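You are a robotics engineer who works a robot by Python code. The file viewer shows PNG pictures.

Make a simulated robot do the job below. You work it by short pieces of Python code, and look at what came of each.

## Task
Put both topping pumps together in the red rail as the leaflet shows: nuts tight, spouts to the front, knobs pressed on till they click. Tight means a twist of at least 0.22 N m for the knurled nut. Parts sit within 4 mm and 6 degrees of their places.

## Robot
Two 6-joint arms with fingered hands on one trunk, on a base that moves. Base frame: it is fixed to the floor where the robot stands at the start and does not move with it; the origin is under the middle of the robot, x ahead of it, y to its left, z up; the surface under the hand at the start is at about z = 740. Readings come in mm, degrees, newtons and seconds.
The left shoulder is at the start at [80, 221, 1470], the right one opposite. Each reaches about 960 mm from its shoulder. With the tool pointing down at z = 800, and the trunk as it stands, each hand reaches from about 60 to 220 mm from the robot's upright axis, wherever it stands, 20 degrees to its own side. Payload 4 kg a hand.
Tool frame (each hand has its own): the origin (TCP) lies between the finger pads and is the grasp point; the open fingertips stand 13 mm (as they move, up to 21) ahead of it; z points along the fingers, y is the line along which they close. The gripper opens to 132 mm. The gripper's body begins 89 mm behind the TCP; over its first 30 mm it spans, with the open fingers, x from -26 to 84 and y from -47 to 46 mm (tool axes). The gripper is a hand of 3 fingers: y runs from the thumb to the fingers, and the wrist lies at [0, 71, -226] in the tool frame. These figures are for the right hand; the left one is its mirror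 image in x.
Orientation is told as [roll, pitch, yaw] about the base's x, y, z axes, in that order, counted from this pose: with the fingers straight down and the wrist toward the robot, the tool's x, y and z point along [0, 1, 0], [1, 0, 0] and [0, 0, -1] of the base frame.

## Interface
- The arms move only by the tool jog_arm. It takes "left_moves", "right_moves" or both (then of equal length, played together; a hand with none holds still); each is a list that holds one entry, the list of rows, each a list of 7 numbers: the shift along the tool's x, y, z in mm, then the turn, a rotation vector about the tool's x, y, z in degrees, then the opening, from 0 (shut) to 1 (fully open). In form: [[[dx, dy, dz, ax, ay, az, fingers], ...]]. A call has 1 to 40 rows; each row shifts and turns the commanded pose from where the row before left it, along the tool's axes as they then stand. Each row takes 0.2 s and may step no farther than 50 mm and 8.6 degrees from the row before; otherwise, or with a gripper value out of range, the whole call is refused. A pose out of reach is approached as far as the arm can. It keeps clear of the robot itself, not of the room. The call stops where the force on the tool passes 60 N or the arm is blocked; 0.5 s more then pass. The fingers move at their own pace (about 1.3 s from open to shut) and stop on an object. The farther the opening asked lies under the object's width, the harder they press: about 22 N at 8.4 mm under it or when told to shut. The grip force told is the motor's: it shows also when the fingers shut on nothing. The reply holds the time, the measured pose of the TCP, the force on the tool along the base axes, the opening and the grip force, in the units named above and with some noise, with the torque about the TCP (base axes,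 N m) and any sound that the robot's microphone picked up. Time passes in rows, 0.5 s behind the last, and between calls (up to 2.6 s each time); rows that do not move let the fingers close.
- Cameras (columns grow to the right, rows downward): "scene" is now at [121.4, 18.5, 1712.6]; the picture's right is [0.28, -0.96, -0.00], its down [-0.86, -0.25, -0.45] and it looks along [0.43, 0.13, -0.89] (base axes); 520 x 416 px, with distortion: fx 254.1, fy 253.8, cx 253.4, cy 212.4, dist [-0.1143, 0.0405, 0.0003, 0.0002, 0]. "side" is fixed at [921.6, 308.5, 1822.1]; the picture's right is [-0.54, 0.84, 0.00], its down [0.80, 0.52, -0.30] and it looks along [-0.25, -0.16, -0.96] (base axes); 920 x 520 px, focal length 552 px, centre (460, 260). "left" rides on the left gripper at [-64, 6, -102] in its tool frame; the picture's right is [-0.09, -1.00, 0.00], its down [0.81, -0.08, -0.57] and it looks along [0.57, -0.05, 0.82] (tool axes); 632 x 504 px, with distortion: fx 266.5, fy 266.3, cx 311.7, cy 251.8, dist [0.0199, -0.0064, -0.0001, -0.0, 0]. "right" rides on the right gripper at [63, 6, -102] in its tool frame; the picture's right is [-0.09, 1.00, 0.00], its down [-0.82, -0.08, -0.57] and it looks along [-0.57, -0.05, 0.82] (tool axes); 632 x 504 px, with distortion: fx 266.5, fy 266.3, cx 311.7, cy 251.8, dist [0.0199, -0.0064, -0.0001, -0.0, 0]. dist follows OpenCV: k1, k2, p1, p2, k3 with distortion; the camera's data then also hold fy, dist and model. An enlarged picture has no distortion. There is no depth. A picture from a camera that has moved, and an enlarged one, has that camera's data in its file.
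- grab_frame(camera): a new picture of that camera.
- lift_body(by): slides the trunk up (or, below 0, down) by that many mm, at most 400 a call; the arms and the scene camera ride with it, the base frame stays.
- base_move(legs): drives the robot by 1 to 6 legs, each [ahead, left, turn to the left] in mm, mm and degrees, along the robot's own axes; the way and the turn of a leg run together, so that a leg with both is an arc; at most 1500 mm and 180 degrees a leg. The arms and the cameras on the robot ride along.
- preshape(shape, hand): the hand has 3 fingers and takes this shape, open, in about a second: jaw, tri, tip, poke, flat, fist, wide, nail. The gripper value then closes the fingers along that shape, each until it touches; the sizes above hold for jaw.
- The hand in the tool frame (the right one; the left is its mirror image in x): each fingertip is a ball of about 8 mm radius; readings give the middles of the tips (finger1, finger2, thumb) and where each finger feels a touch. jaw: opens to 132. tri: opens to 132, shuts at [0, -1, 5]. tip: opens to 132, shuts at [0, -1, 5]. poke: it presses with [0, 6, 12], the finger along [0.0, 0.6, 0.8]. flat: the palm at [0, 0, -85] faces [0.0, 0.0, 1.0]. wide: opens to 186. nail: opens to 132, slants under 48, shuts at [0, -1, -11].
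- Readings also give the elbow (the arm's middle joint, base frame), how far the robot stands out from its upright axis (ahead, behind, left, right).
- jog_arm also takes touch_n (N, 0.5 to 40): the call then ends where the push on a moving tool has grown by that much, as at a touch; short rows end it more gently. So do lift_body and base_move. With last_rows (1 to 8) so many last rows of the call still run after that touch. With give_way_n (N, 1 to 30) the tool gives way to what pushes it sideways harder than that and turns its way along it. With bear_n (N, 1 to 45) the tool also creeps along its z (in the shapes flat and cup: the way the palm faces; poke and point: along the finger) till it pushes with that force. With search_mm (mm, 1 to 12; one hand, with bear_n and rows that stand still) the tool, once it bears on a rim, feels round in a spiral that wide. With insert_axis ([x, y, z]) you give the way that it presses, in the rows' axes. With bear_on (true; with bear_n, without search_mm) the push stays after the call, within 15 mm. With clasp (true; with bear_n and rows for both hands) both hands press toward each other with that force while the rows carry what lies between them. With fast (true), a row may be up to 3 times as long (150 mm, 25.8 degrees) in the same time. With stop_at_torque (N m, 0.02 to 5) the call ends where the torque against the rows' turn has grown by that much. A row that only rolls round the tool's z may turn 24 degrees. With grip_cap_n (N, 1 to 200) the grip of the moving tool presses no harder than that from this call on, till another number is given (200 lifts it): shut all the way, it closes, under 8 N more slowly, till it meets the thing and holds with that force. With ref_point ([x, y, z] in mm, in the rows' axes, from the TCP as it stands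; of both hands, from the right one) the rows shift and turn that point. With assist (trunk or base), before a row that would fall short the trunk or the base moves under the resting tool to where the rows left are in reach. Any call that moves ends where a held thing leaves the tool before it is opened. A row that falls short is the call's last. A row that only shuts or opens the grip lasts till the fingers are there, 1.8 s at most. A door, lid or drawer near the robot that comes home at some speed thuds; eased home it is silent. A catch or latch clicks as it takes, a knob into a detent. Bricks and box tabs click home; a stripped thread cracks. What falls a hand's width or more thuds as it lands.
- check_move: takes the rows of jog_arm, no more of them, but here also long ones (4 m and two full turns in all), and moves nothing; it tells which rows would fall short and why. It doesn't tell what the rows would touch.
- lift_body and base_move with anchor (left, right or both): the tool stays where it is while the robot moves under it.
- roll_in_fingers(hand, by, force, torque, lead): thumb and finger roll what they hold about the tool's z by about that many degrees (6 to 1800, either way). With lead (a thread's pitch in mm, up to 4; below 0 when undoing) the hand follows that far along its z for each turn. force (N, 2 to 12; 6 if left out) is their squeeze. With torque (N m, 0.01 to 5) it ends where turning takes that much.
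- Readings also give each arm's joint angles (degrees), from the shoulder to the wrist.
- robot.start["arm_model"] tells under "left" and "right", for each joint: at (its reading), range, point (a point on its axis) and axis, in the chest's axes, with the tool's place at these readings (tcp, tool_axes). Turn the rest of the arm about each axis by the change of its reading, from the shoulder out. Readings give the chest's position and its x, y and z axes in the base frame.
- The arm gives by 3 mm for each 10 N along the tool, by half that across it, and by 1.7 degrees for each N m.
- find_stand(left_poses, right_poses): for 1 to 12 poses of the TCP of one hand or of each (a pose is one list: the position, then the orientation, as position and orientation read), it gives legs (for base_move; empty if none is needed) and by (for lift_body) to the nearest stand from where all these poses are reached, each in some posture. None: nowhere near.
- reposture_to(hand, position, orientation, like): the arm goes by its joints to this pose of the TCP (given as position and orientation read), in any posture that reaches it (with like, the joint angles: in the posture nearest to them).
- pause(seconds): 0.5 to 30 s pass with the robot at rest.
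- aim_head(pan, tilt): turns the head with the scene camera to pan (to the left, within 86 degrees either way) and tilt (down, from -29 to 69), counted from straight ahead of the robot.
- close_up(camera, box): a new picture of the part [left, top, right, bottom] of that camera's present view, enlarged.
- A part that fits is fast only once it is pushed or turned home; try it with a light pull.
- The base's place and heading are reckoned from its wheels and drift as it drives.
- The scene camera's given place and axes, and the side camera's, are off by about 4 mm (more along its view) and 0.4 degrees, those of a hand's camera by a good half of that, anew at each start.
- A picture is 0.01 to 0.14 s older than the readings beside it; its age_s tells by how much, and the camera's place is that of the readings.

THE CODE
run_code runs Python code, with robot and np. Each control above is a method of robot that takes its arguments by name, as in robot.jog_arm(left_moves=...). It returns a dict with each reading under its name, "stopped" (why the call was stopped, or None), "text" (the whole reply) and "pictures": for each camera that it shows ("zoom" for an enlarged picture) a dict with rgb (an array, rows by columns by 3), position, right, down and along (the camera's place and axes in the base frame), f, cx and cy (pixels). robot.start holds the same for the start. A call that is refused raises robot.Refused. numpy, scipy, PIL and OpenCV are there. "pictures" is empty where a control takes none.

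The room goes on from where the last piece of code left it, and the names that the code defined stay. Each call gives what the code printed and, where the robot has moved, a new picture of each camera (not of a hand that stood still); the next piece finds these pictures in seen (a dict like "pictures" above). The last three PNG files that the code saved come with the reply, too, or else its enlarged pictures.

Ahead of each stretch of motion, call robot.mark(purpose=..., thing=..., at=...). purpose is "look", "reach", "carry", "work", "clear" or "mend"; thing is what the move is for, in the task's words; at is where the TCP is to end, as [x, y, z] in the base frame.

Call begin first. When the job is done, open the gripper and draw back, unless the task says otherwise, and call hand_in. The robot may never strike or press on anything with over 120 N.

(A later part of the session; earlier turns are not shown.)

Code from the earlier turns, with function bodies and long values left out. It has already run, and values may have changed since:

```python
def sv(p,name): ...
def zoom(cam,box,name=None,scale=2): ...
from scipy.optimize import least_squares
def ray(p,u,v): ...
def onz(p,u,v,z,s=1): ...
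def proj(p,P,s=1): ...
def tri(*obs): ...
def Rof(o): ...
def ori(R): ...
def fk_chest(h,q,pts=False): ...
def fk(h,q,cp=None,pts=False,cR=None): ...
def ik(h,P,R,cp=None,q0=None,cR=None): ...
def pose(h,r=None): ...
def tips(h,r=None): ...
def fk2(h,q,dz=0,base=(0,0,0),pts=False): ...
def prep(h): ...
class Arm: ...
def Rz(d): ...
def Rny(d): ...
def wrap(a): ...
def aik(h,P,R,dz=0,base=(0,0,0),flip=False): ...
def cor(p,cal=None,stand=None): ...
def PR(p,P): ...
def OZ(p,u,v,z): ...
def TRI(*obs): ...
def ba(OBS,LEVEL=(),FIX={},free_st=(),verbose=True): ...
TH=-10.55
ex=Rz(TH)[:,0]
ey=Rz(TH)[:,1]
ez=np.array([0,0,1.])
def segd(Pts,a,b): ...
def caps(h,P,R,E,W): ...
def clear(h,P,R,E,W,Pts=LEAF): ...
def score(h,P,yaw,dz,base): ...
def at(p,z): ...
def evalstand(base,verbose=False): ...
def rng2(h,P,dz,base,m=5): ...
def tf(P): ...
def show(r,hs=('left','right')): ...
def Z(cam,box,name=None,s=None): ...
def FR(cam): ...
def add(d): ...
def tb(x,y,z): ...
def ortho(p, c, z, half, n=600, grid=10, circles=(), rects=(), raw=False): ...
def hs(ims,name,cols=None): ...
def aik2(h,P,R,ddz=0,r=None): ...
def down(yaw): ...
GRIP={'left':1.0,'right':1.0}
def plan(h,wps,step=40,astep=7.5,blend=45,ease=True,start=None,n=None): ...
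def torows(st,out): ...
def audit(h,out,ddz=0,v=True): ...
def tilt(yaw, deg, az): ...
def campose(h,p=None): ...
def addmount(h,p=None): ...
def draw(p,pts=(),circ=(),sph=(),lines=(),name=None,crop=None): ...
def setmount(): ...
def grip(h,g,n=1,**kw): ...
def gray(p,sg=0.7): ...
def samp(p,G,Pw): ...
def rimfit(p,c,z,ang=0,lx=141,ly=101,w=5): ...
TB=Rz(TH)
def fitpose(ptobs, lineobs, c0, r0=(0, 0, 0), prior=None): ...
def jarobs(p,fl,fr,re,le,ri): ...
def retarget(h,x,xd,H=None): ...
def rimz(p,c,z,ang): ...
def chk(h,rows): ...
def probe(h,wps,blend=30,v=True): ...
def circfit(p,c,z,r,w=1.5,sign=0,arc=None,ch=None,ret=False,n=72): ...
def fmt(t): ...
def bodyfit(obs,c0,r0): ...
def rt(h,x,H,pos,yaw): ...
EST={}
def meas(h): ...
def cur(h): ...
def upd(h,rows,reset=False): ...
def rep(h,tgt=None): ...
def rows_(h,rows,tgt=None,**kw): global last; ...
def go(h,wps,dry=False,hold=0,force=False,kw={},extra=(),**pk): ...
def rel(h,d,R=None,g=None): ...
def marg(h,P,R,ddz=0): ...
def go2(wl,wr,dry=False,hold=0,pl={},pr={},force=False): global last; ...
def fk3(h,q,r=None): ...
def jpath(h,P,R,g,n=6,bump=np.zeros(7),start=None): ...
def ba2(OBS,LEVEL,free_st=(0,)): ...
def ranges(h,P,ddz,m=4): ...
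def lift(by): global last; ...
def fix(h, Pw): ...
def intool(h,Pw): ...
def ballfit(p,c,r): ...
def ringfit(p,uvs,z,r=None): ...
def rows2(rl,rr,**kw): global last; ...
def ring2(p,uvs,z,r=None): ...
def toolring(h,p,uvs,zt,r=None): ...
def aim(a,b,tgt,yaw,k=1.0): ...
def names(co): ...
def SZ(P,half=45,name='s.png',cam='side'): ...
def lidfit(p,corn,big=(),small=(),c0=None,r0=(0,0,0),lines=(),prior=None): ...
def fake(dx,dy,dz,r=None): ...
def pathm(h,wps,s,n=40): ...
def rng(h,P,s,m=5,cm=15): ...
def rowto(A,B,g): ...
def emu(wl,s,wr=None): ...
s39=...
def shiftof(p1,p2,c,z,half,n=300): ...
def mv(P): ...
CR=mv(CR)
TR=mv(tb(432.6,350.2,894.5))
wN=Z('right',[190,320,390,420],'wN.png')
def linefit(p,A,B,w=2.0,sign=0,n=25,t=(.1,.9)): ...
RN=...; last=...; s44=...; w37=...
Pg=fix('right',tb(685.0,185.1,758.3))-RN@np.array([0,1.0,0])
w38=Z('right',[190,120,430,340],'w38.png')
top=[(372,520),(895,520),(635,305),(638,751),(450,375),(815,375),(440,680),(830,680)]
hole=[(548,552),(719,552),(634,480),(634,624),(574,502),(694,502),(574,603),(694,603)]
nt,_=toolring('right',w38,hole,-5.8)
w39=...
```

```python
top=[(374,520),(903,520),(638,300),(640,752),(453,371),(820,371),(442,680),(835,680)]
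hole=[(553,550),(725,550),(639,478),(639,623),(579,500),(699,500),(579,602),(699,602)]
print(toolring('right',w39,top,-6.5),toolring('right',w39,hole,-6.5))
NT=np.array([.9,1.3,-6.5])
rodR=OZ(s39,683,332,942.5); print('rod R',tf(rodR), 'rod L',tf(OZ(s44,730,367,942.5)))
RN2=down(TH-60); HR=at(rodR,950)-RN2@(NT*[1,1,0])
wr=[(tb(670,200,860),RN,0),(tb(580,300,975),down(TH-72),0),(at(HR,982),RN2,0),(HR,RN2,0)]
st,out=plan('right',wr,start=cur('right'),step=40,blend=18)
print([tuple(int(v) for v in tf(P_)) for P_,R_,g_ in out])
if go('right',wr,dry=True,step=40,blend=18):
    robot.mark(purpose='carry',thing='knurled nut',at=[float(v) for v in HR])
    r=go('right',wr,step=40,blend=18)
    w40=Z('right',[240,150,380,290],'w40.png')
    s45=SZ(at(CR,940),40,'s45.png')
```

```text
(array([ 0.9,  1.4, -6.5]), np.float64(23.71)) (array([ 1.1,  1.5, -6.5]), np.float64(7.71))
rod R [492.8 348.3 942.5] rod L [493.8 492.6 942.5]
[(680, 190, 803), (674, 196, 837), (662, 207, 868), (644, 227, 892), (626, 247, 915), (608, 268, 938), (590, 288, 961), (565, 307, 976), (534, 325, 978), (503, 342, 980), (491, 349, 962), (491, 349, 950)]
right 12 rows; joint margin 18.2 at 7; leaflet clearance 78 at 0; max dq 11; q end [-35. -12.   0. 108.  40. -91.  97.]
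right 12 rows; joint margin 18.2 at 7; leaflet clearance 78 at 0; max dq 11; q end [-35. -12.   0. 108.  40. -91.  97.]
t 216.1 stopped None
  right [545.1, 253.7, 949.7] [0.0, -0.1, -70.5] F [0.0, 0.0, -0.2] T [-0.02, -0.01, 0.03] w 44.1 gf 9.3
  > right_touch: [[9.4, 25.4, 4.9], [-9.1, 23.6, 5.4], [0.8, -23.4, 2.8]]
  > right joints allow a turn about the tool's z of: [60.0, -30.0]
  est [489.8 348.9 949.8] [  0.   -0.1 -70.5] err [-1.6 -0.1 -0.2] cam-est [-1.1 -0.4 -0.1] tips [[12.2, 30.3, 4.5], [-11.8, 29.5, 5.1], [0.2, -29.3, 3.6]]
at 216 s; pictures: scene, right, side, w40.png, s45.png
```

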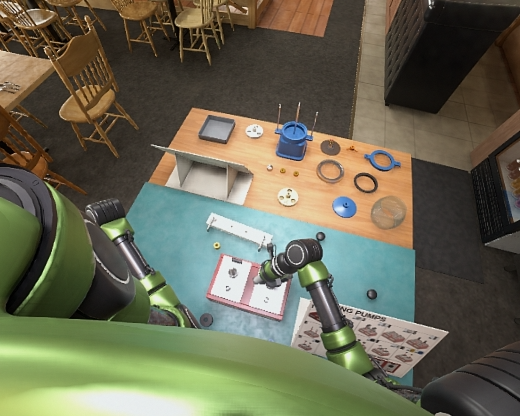

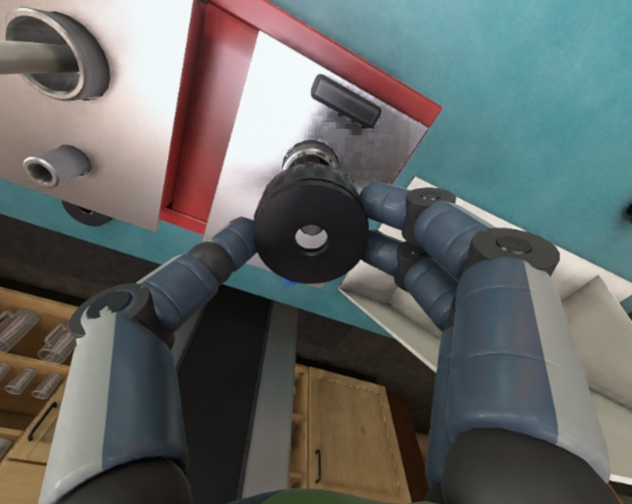

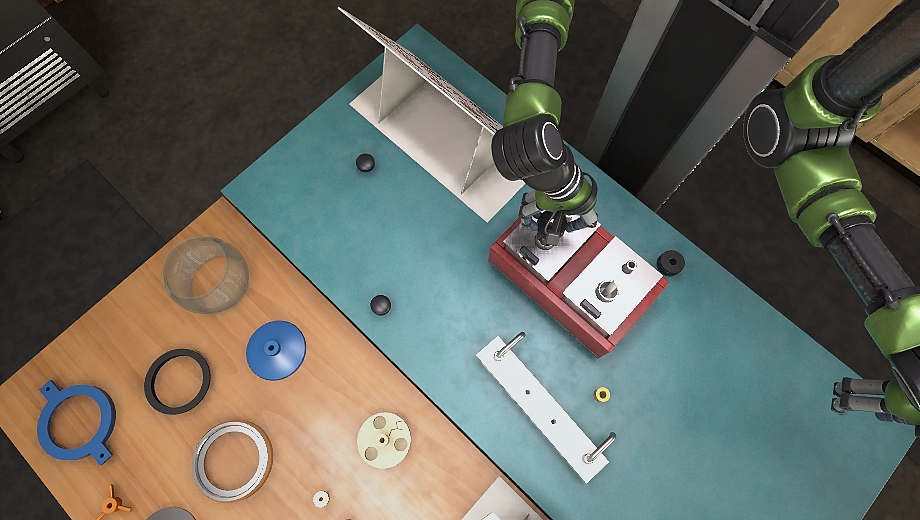

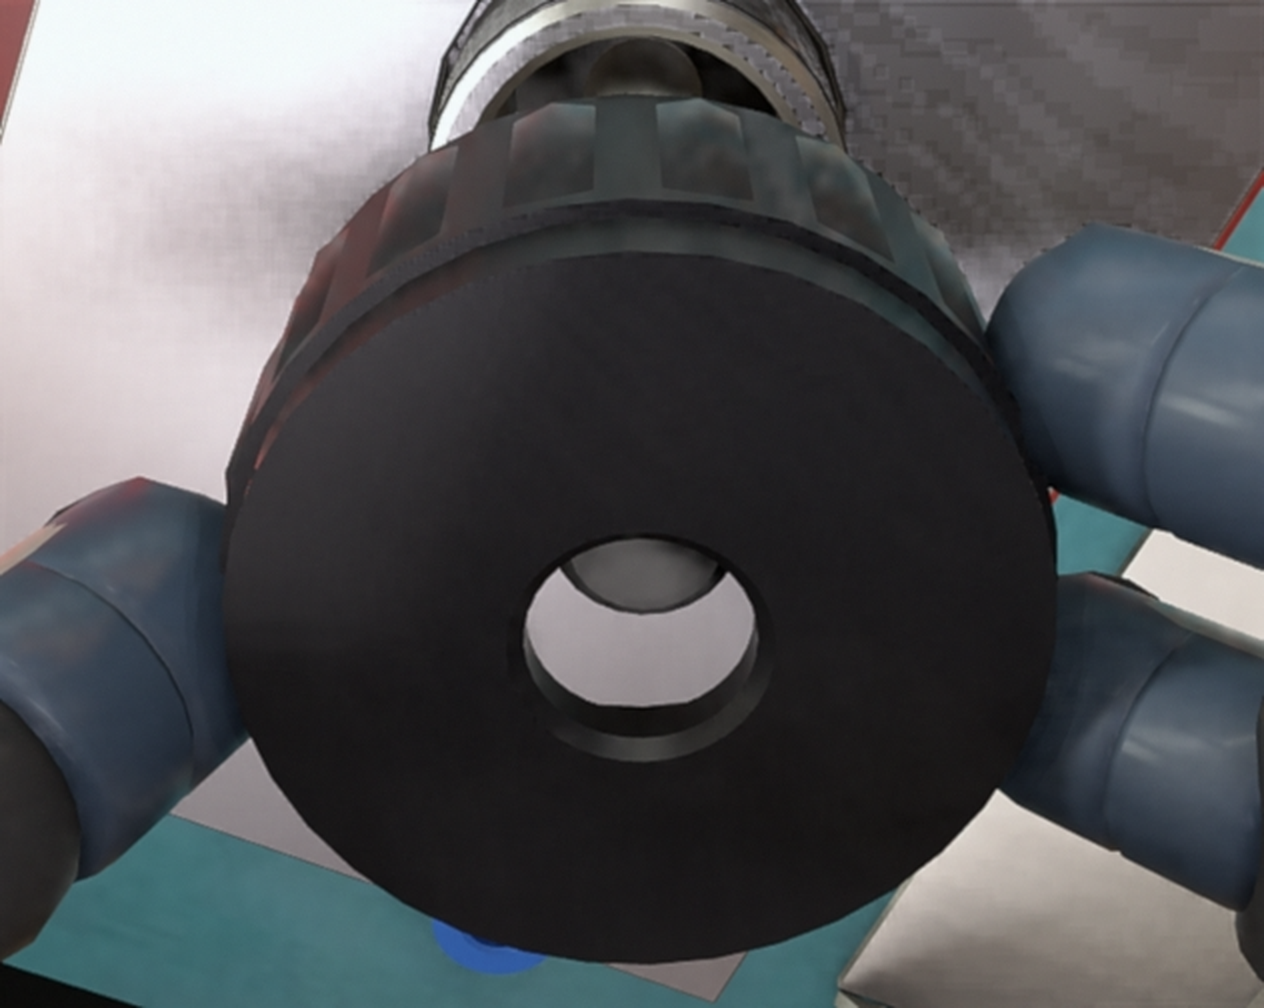

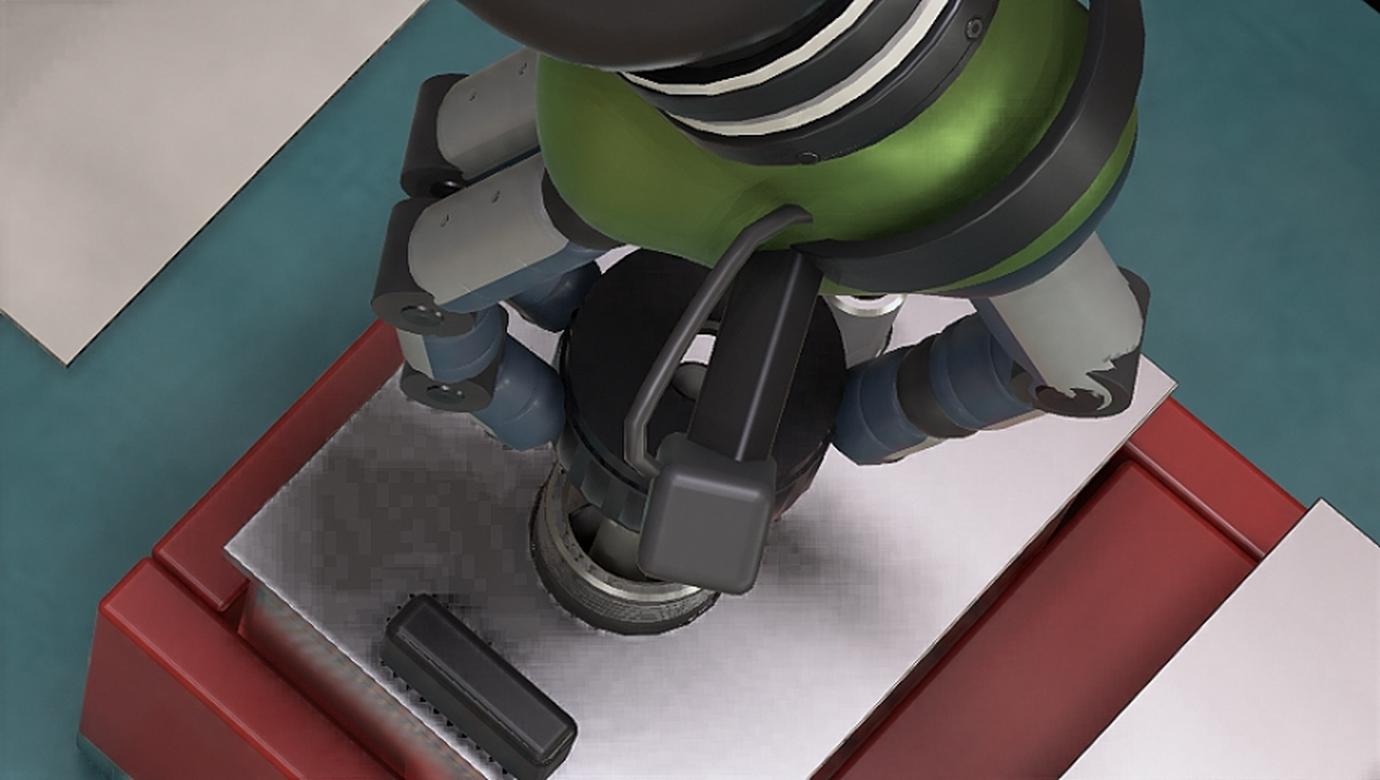

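```python
Pc_,Rc_=campose('right',w40); print(tf(Pc_))
hole=[(507,645),(776,645),(641,533),(641,762),(547,565),(735,565),(547,727),(736,727)]
print('hole',toolring('right',w40,hole,-6.5))
for z_ in (6.5,8,9.5): print('rod',toolring('right',w40,[(559,567),(585,596),(643,615),(700,596),(726,566)],z_,5.9),toolring('right',w40,[(559,567),(585,596),(643,615),(700,596),(726,566)],z_))
print('neck',toolring('right',w40,[(480,118),(520,65),(635,24),(750,62),(800,125)],Pc_[2]-885.8),toolring('right',w40,[(480,118),(520,65),(635,24),(750,62),(800,125)],Pc_[2]-885.8,15.7))
print(circfit(w40,tf(CR),885.8,15.7,2,arc=(-30,90)), tf(Pc_+Rc_@NT))
hs([ortho(w40,tf(CR),885.8,28,500,circles=[(*tf(CR)[:2],15.7),(*tf(CR)[:2],18)]),ortho(s45,tf(CR),956.3,32,500,circles=[(*tf(CR)[:2],23.8),(*tf(CR)[:2],7.7)]),ortho(s45,tf(CR),942.5,16,500,grid=5,circles=[(*tf(rodR)[:2],6)])],'d2.png',3)
```

```text
[488.7 348.5 949.7]
hole (array([ 1.3,  1.4, -6.5]), np.float64(7.73))
rod (array([1.8, 1.5, 6.5]), np.float64(12.0)) (array([1.6, 1.5, 6.5]), np.float64(5.71))
rod (array([0.9, 1.4, 8. ]), np.float64(12.0)) (array([0.7, 1.4, 8. ]), np.float64(5.79))
rod (array([-0.1,  1.3,  9.5]), np.float64(12.0)) (array([-0.1,  1.3,  9.5]), np.float64(5.87))
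neck (array([ 2.3,  1.1, 63.9]), np.float64(15.5)) (array([ 2.1,  1.1, 63.9]), np.float64(12.0))
(array([491.3, 348.5]), np.float64(18.40954906286352), 41) [490.1 347.8 956.2]
at 216 s; pictures: d2.png
```

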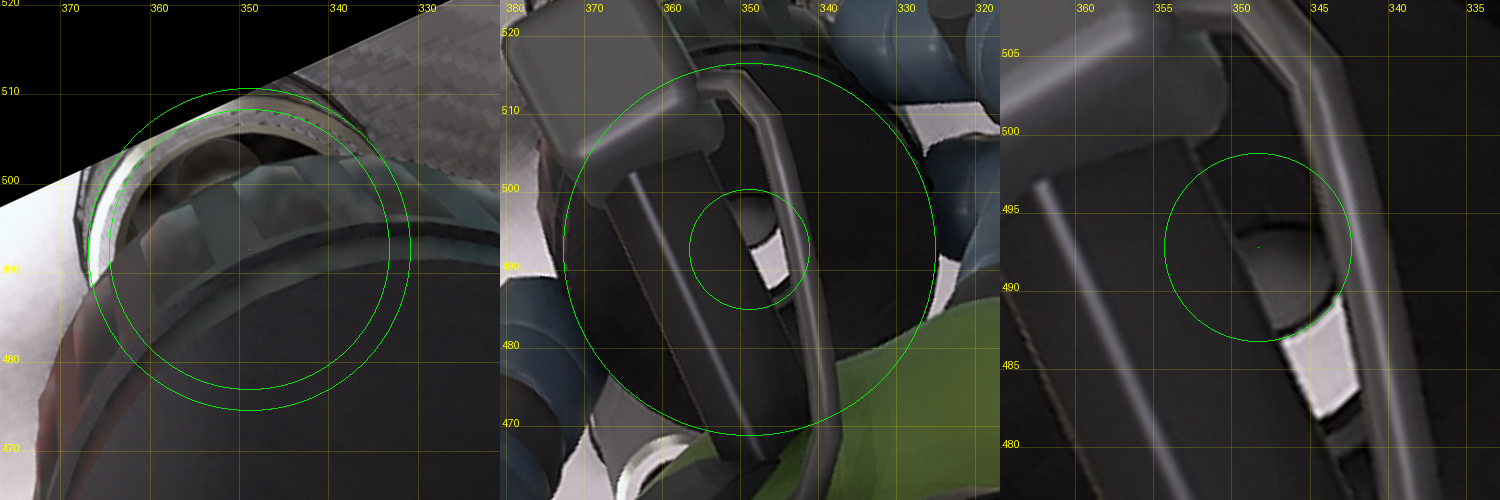

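```python
Pe,Re=cur('right')
P1=Pe+Re@np.array([.2,0,12]); P2=Pe+Re@np.array([.8,-.2,30]); P3=Pe+Re@np.array([.8,-.2,64])
robot.mark(purpose='carry',thing='knurled nut',at=[float(v) for v in at(P3,895)])
r=go('right',[(P1,Re,0),(P2,Re,0),(P3,Re,0)],step=7,blend=3,kw=dict(touch_n=2.5))
w41=Z('right',[190,120,430,340],'w41.png')
s46=SZ(at(CR,890),40,'s46.png')
```

```text
right 11 rows; joint margin 24.0 at 0; leaflet clearance 73 at 10; max dq 1; q end [-35. -12.   0.  97.  40. -83.  90.]
t 219.3 stopped stopped in row 11 (right hand): the force on the tool changed by as much as was asked; the commanded pose now lies on the row's line, as far along as the tool got
  right [547.2, 253.6, 892.8] [0.0, -0.1, -70.3] F [-1.7, -1.3, 1.6] T [0.02, 0.02, 0.0] w 42.9 gf 9.4
  > right_touch: [[11.0, 23.7, 4.8], [-9.6, 22.6, 3.6], [0.7, -23.1, 4.3]]
  > right joints allow a turn about the tool's z of: [60.0, -50.0]
  > stopped in row 11 (right hand): the force on the tool changed by as much as was asked; the commanded pose now lies on the row's line, as far along as the tool got
  est [490.8 350.  892.8] [  0.   -0.1 -70.3] err [0.4 0.6 7. ] cam-est [-0.7  0.5  0. ] tips [[12.2, 30.3, 4.5], [-12.9, 28.9, 4.3], [-0.4, -29.5, 3.3]]
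at 219 s; pictures: scene, right, side, w41.png, s46.png
```

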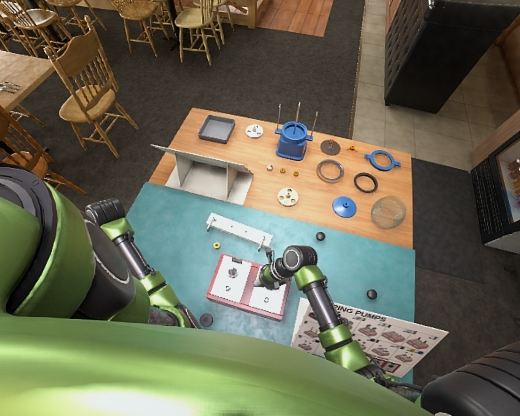

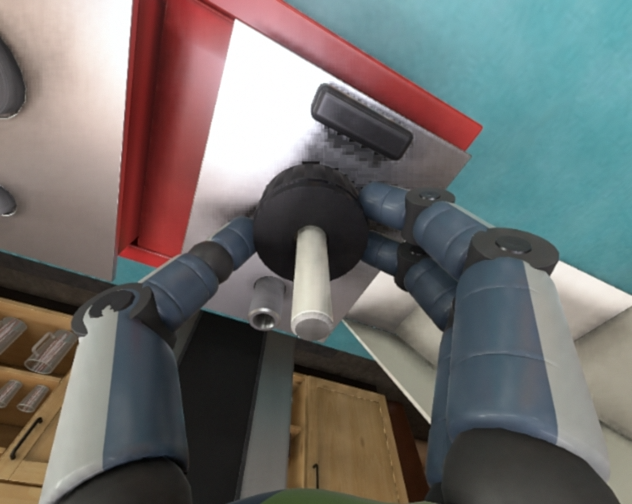

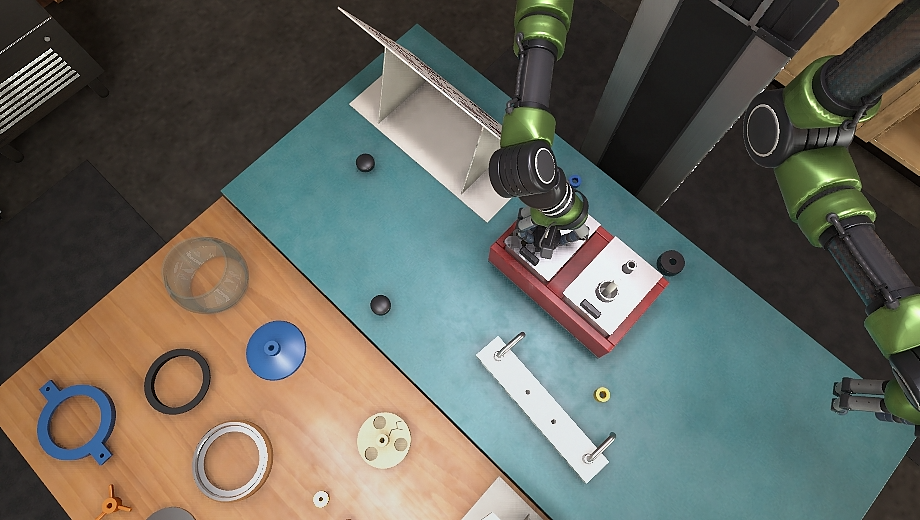

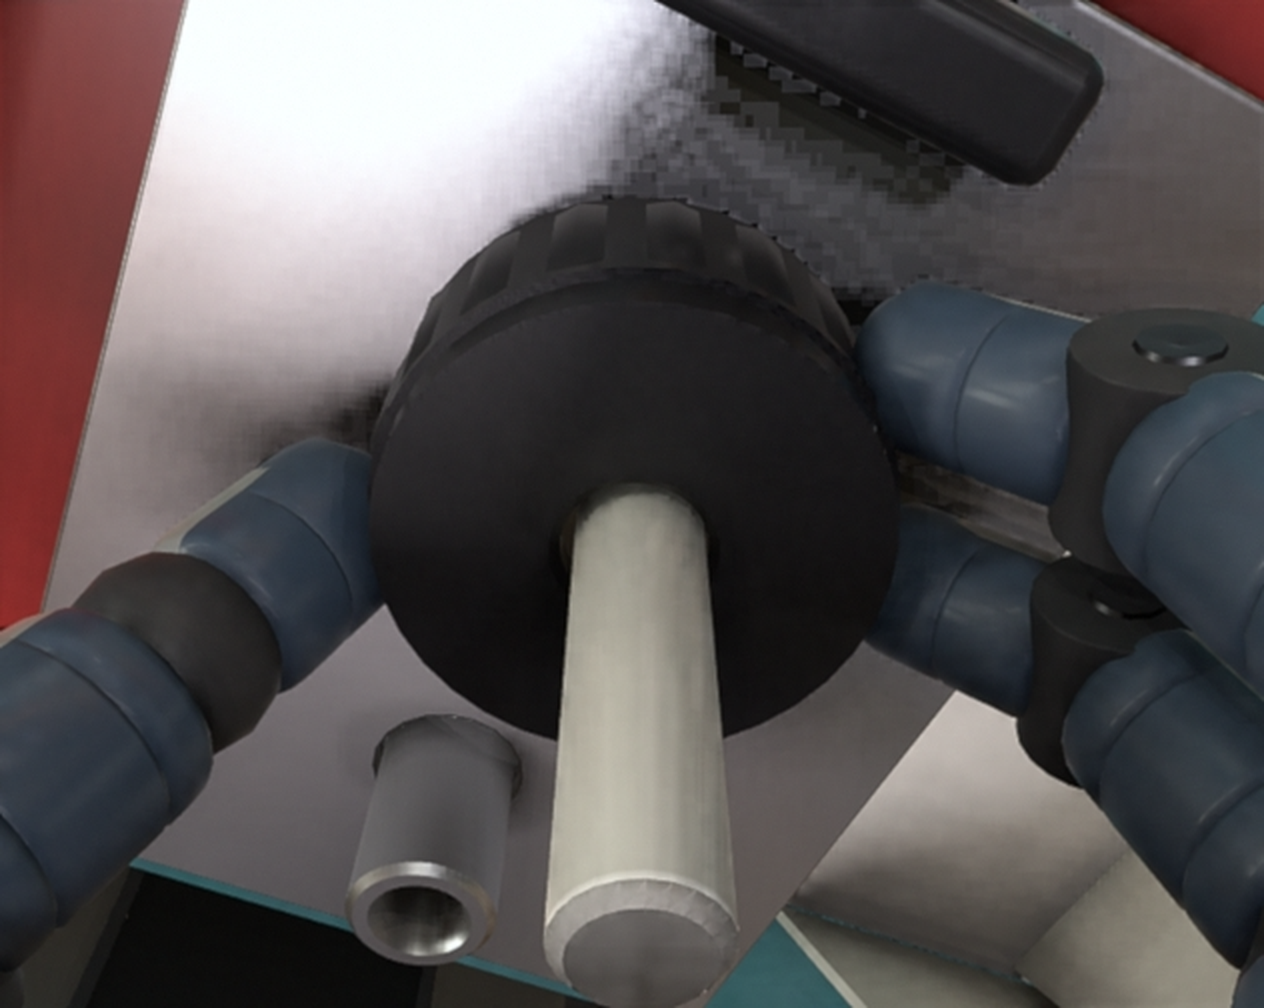

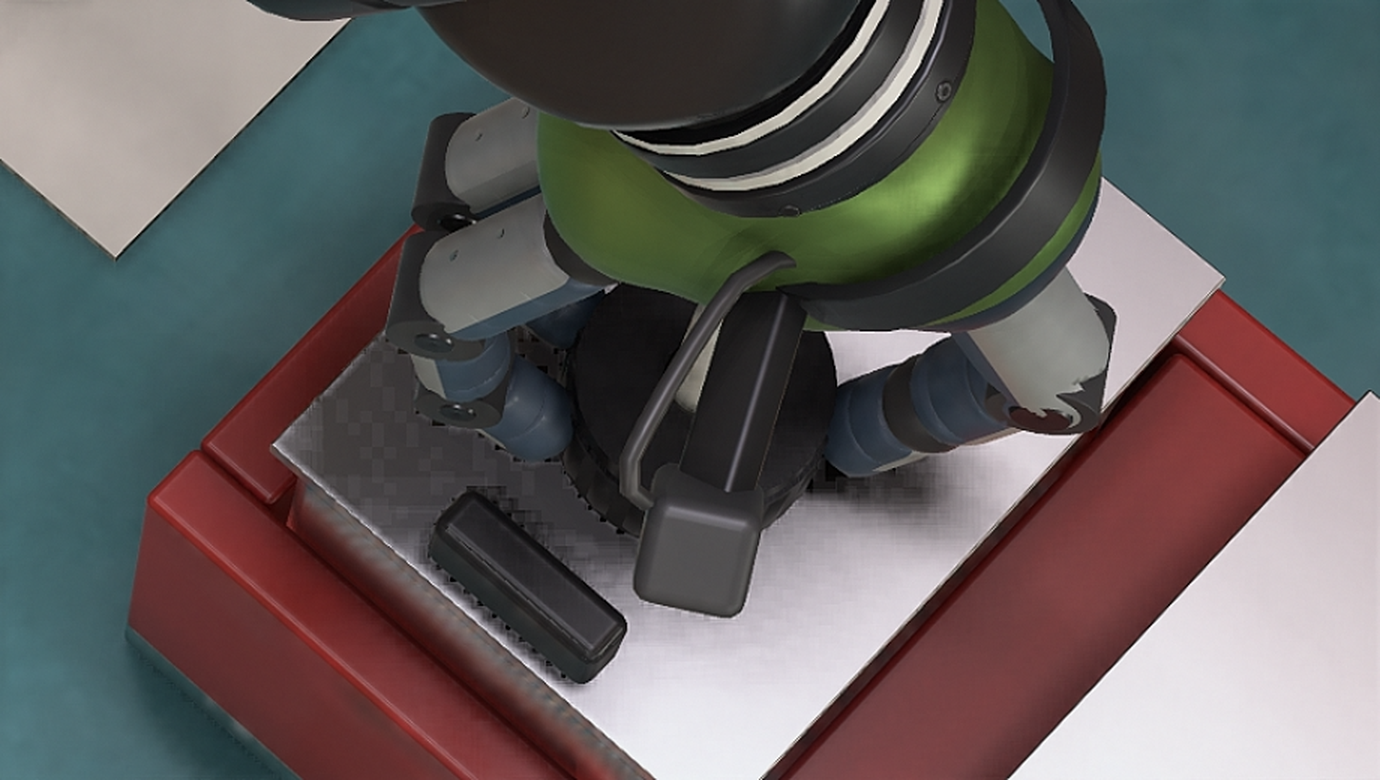

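```python
Pe,Re=cur('right')
for y in (-60,-120,-124,-128): print(y,aik2('right',Pe,down(TH+y))[0].round(),round(aik2('right',Pe,down(TH+y))[1],1),marg('right',Pe,down(TH+y)))
rw=[[0,0,0,0,0,21,0]]*3
print(chk('right',rw))
robot.mark(purpose='work',thing='knurled nut',at=[float(v) for v in at(Pe,887)])
last=robot.jog_arm(right_moves=[rw],bear_n=3,stop_at_torque=.15,ref_point=[1.0,1.2,0]); EST['right']=meas('right'); rep('right',None)
print(last['text'])
w42=Z('right',[190,120,430,340],'w42.png')
```

```text
-60 [-35. -12.   0.  98.  40. -84.  91.] 30.8 (31, 76)
-120 [-44. -20.   0. 105.  14. -47. 158.] 13.9 (14, 67)
-124 [-45. -20.   0. 105.  10. -46. 165.] 7.0 (7, 68)
-128 [-47. -20.   0. 105.   5. -45. 172.] -0.1 (0, 69)
(True, 'every row is in reach')
t 220.7 stopped None
  right [549.3, 254.7, 891.7] [0.1, -0.1, -133.7] F [-0.2, -2.9, 0.7] T [-0.01, 0.01, 0.03] w 42.5 gf 10.2
  > right_touch: [[10.2, 23.8, 5.0], [-9.3, 22.6, 4.1], [2.0, -24.0, 4.1]]
  > right joints allow a turn about the tool's z of: [0.0, -120.0]
  est [492.8 351.5 891.8] [   0.1   -0.  -133.7]  cam-est [-0.6  0.5  0.1] tips [[12.2, 30.3, 4.5], [-11.8, 27.8, 3.6], [-0.4, -29.5, 3.3]]
t: 220.7
left_position: [579.9, 766.8, 1016.5]
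left_orientation: [0.0, 0.0, -76.0]
left_force: [-0.2, 0.1, 0.2]
left_torque: [0.01, -0.03, -0.03]
left_grip_width: 38.3
left_gripper_force: 0.0
left_shape: jaw
left_fingertips: [[-12.4, 27.7, 5.3], [11.7, 27.1, 4.5], [-0.2, -29.0, 4.2]]
left_joint angles: [52.9, -11.9, 0.0, 119.0, -34.6, -86.1, -122.4]
left_elbow: [346.4, 469.6, 1176.4]
right_position: [549.3, 254.7, 891.7]
right_orientation: [0.1, -0.1, -133.7]
right_force: [-0.2, -2.9, 0.7]
right_torque: [-0.01, 0.01, 0.03]
right_grip_width: 42.5
right_gripper_force: 10.2
right_shape: tip
right_fingertips: [[12.2, 30.3, 4.5], [-11.8, 27.8, 3.6], [-0.4, -29.5, 3.3]]
right_touch: [[10.2, 23.8, 5.0], [-9.3, 22.6, 4.1], [2.0, -24.0, 4.1]]
right_joint angles: [-45.1, -19.5, 0.0, 104.4, 10.6, -46.0, 163.3]
right_elbow: [218.3, 10.3, 1187.2]
right joints allow a turn about the tool's z of: [0.0, -120.0]
trunk travel left (down, up): [-806.0, 34.0]
robot x, y, heading: [258.1, 296.1, -10.7]
stands out: [371.0, 290.0, 589.0, 357.0]
chest position: [258.0, 296.1, 1552.3]
chest axes: [[0.9826, -0.1859, -0.0007], [0.1859, 0.9826, -0.0002], [0.0007, 0.0, 1.0]]
head pan, tilt: [16.1, 62.5]
at 221 s; pictures: scene, right, side, w42.png
```

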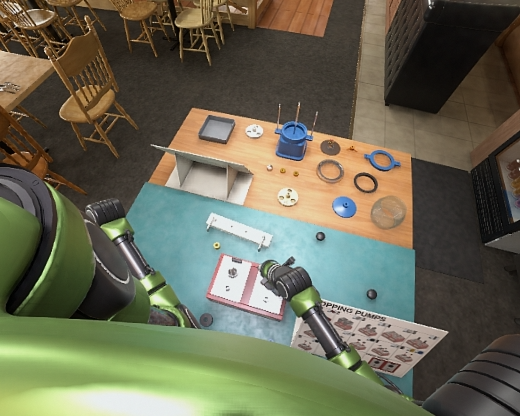

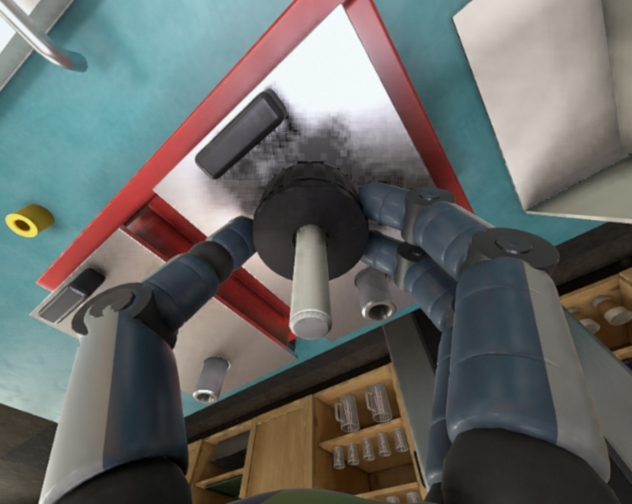

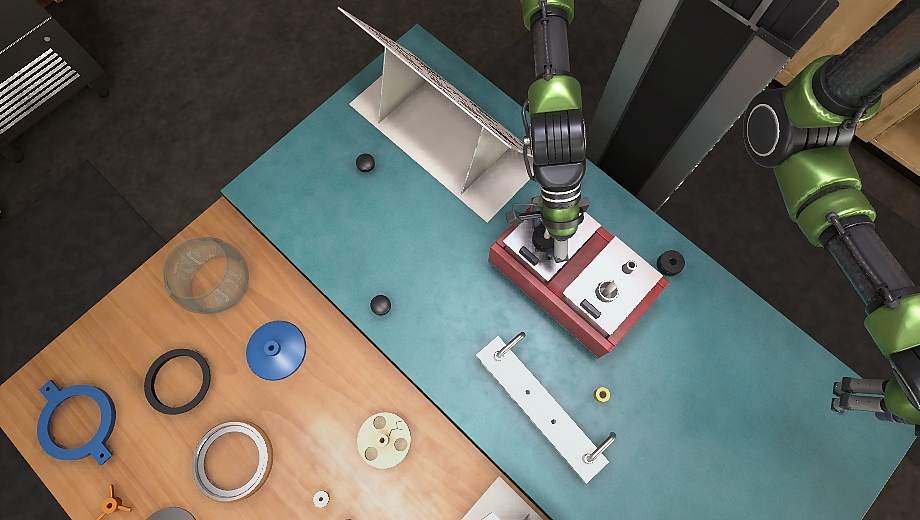

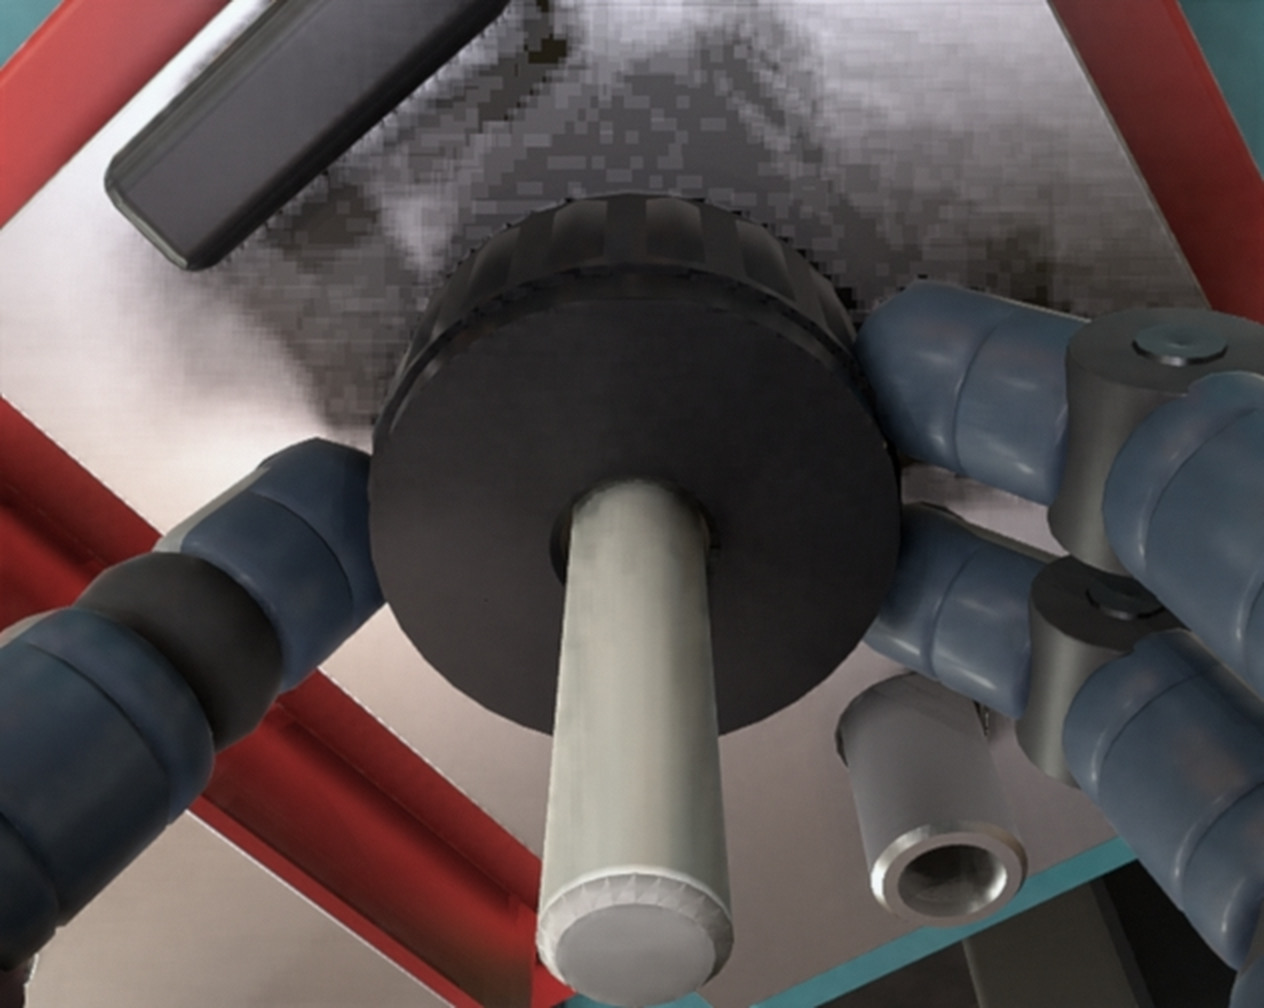

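```python
def strokes(h,n,ang=21,k=3,op=.45,ref=(1.0,1.2,0),tq=.15,first=None,bear=3,**kw):
    global last
    rw=[]
    for i in range(n):
        rw+=[[0,0,0,0,0,0,op]]+[[0,0,0,0,0,-ang,op]]*k
        if i==0 and first is not None: rw+=[[*first,0,0,0,op]]
        rw+=[[0,0,0,0,0,0,0]]+[[0,0,0,0,0,ang,0]]*k
    rw=[[float(v) for v in r_] for r_ in rw]
    if bear: kw['bear_n']=bear
    last=robot.jog_arm(**{h+'_moves':[rw]},stop_at_torque=tq,ref_point=list(ref),**kw); GRIP[h]=0; EST[h]=meas(h); rep(h,None)
    return last
Pe,Re=cur('right')
fx=Re.T@np.array([-.1,-.7,0]); fx=Rz(63)@fx; print(fx)
r=strokes('right',2,first=fx)
w43=Z('right',[190,120,430,340],'w43.png')
```

```text
[-0.3  0.6  0. ]
t 229.1 stopped None
  right [547.7, 252.4, 891.2] [0.2, -0.1, -133.3] F [1.0, -2.2, 2.3] T [-0.02, 0.04, -0.01] w 42.8 gf 10.3
  > right_touch: [[8.9, 25.6, 6.0], [-9.7, 24.5, 4.6], [0.2, -22.1, 2.6]]
  > right joints allow a turn about the tool's z of: [0.0, -120.0]
  est [492.3 349.2 891.2] [   0.2   -0.1 -133.3]  cam-est [ 0.   0.8 -0. ] tips [[12.2, 30.3, 4.5], [-11.7, 30.3, 5.0], [-0.8, -29.2, 3.2]]
at 229 s; pictures: scene, side, w43.png
```

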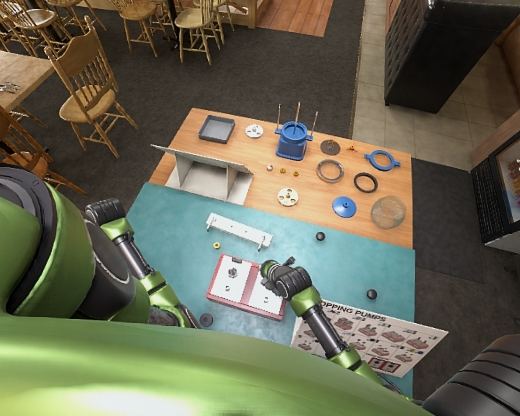

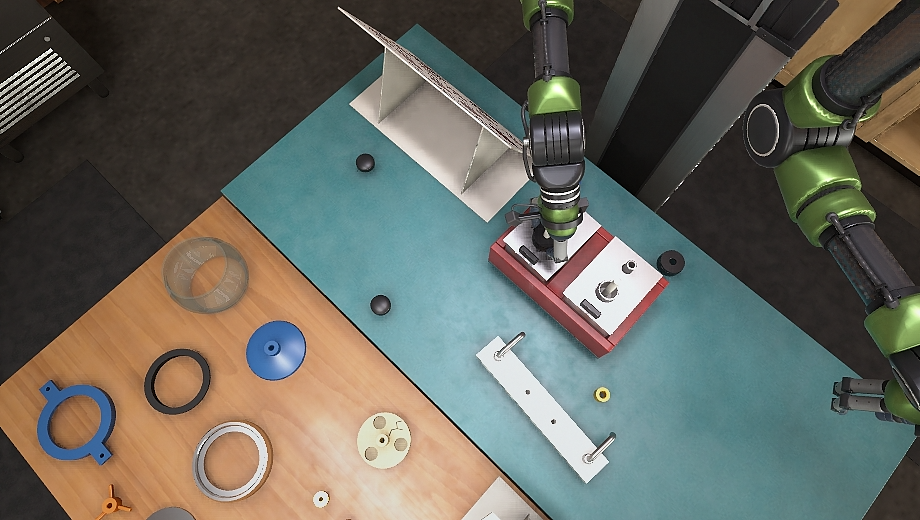

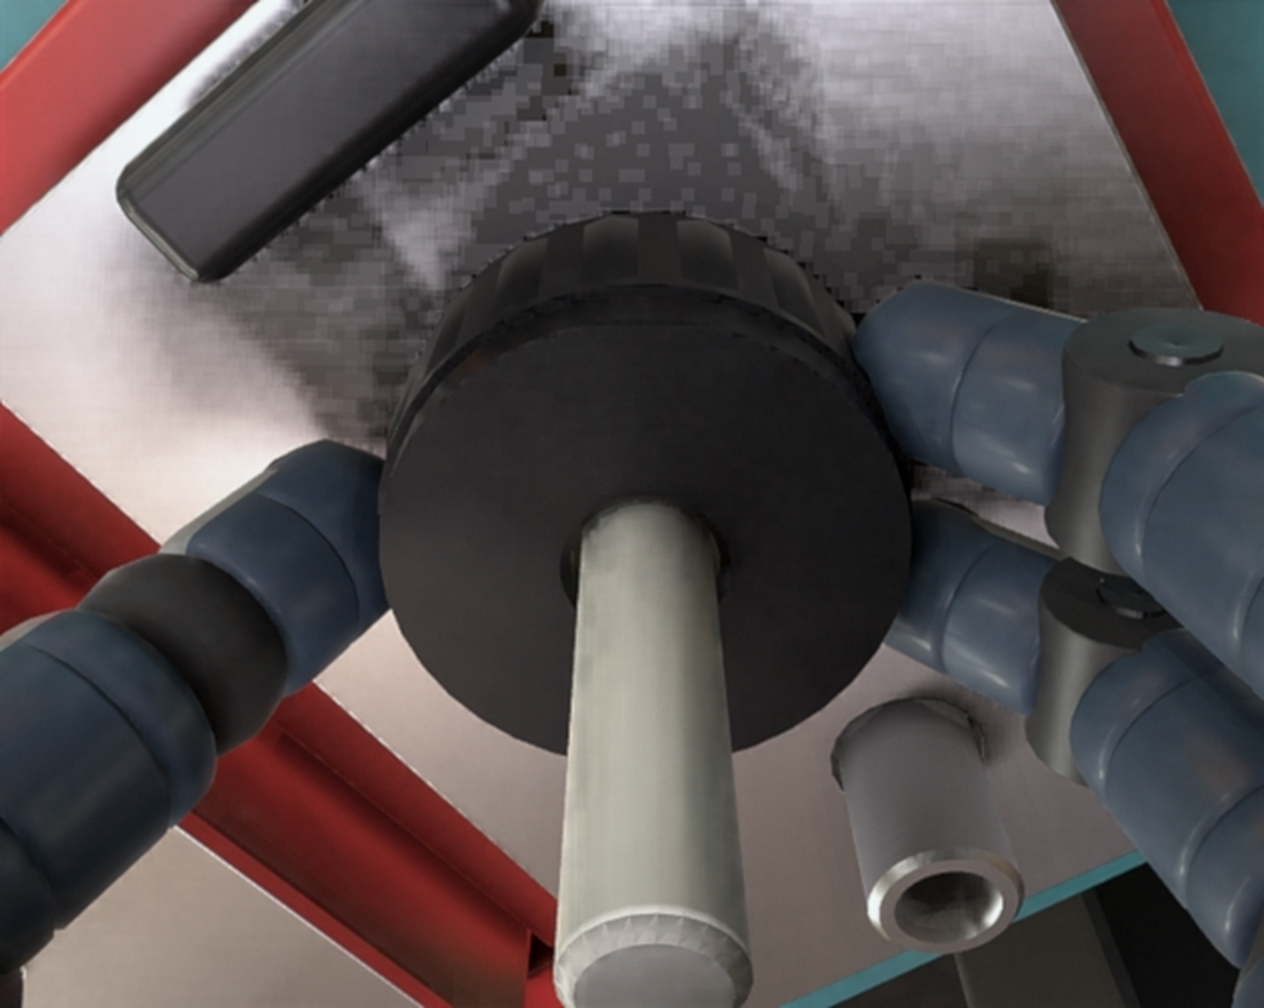

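```python
def nutz(p,h,c,z0,r=23.75):
    """top face of the nut: z where the fitted radius is right, from the arc far from the camera"""
    Pc,Rc=campose(h,p); xdir=Rc[:,0]*(1 if h=='right' else -1); az=np.degrees(np.arctan2(xdir@ey,xdir@ex))+180
    out=[]
    G=gray(p,1.0); a=np.radians(np.r_[np.linspace(az-95,az-25,30),np.linspace(az+25,az+95,30)]); c=np.array(c[:2],float); z=z0; w=2.5
    for it in range(3):
        o=np.linspace(-w,w,61); xy=c+(r+o)[None,:,None]*np.stack([np.cos(a),np.sin(a)],1)[:,None,:]
        V=samp(p,G,xy[...,:1]*ex+xy[...,1:]*ey+ez*z); D=np.gradient(V,axis=1); ok=~np.isnan(D).any(1); i=np.nan_to_num(D).argmax(1)
        pts=xy[np.arange(len(a)),i][ok]; f=least_squares(lambda x:np.linalg.norm(pts-x[:2],axis=1)-x[2],np.r_[c,r],loss='cauchy',f_scale=.1)
        C=tf(cor(p)['position']); k=r/f.x[2]; Q=C+(np.r_[f.x[:2],z]-C)*k; c=Q[:2]; z=Q[2]; w=1.0
    return Q,int((np.abs(f.fun)<.2).sum()),Rc.T@(TB@Q-Pc)
for p_ in (w41,w42,w43): print(nutz(p_,'right',(492,349),899), tf(campose('right',p_)[0]))
for p_ in (w41,w42,w43): print(circfit(p_,tf(TR),894.5,6,2.5))
```

```text
(array([491.7, 350.2, 899.3]), 57, array([ 1.2,  1. , -6.5])) [490.1 350.5 892.9]
(array([493.1, 350. , 898.5]), 42, array([ 1.8,  1.2, -6.6])) [492.2 352.  891.8]
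(array([491.4, 348.4, 898.8]), 46, array([ 0.2,  1.9, -7.6])) [492.3 350.1 891.2]
(array([430.7, 350.2]), np.float64(6.168191426877414), 60)
(array([433. , 351.4]), np.float64(6.1098837547862335), 59)
(array([430.2, 351.3]), np.float64(6.178110002005092), 59)
at 229 s; pictures: none, as the robot has not moved
```

```python
t0_=last['t']
r=strokes('right',3,ref=(.3,1.6,0),bear=5)
print(last['t']-t0_)
w44=Z('right',[190,120,430,340],'w44.png')
print(nutz(w44,'right',(492,349),898),circfit(w44,tf(TR),894.5,6,2.5))
```

```text
t 240.8 stopped None
  right [549.4, 253.3, 889.0] [0.2, 0.0, -133.4] F [0.2, -2.0, 3.6] T [-0.05, 0.04, 0.06] w 43.2 gf 10.6
  > right_touch: [[9.2, 25.1, 5.1], [-8.0, 26.0, 5.4], [-0.3, -22.2, 2.9]]
  > right joints allow a turn about the tool's z of: [0.0, -120.0]
  est [493.7 350.1 888.2] [   0.2   -0.1 -133.4]  cam-est [-0.   0.5 -0.8] tips [[10.8, 28.7, 5.2], [-12.3, 30.8, 5.4], [0.1, -27.6, 2.1]]
11.700000000000017
(array([492.7, 348.7, 896.6]), 48, array([ 0.2,  2.1, -9.1])) (array([432.8, 351.4]), np.float64(6.113069572539746), 63)
at 241 s; pictures: scene, side, w44.png
```

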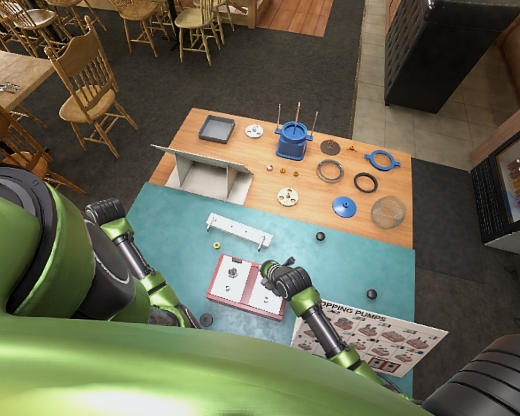

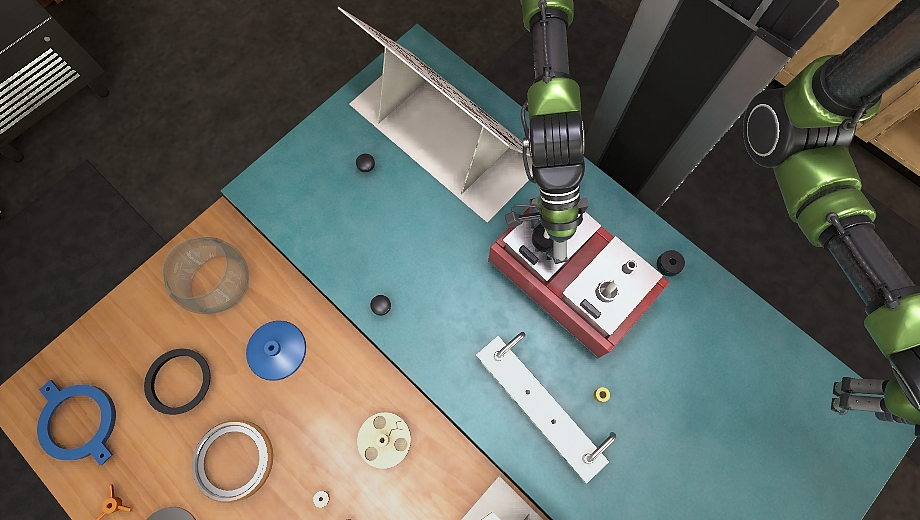

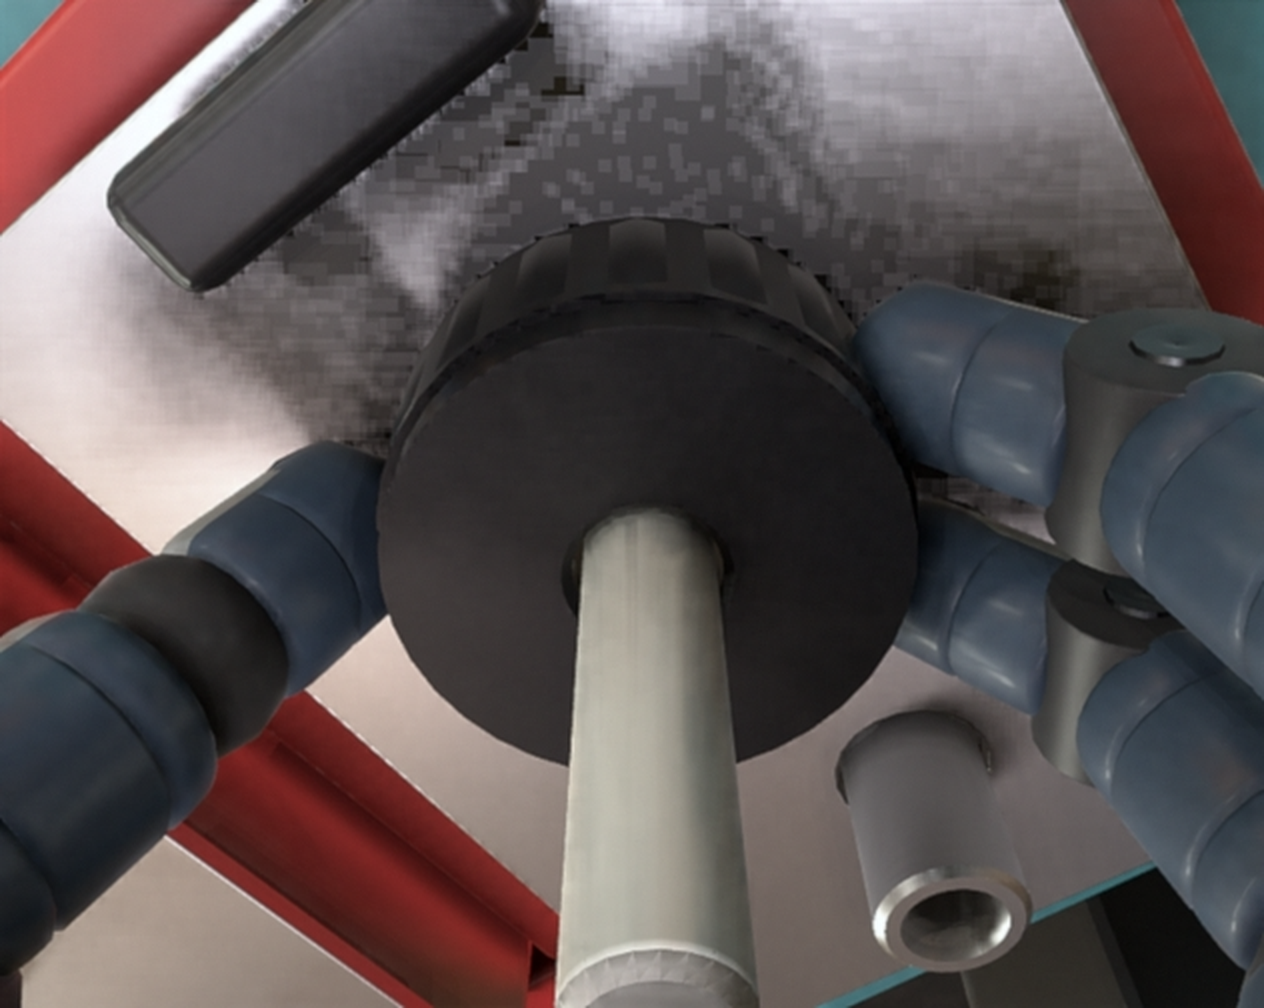

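```python
t0_=last['t']
r=strokes('right',4,ref=(.3,1.8,0),bear=None)
print(last['t']-t0_)
w45=Z('right',[190,120,430,340],'w45.png')
print(nutz(w45,'right',(492,349),895),circfit(w45,tf(TR),894.5,6,2.5))
```

```text
t 256.3 stopped None
  right [549.9, 254.5, 885.2] [-0.1, 0.1, -133.3] F [2.1, -0.9, 0.1] T [-0.04, 0.05, 0.04] w 41.6 gf 10.3
  > right_touch: [[10.0, 24.1, 4.9], [-9.8, 25.0, 5.5], [-0.3, -23.0, 3.4]]
  > right joints allow a turn about the tool's z of: [0.0, -120.0]
  est [494.  352.1 885.3] [  -0.1    0.1 -133.4]  cam-est [0.  1.2 0.1] tips [[10.8, 28.7, 5.2], [-11.9, 30.1, 5.2], [-0.1, -28.8, 3.5]]
15.5
(array([484.8, 355.1, 886.1]), 26, array([-8.7,  3.6, -0.7])) (array([433.4, 350.5]), np.float64(5.376763696673421), 27)
at 256 s; pictures: scene, side, w45.png
```

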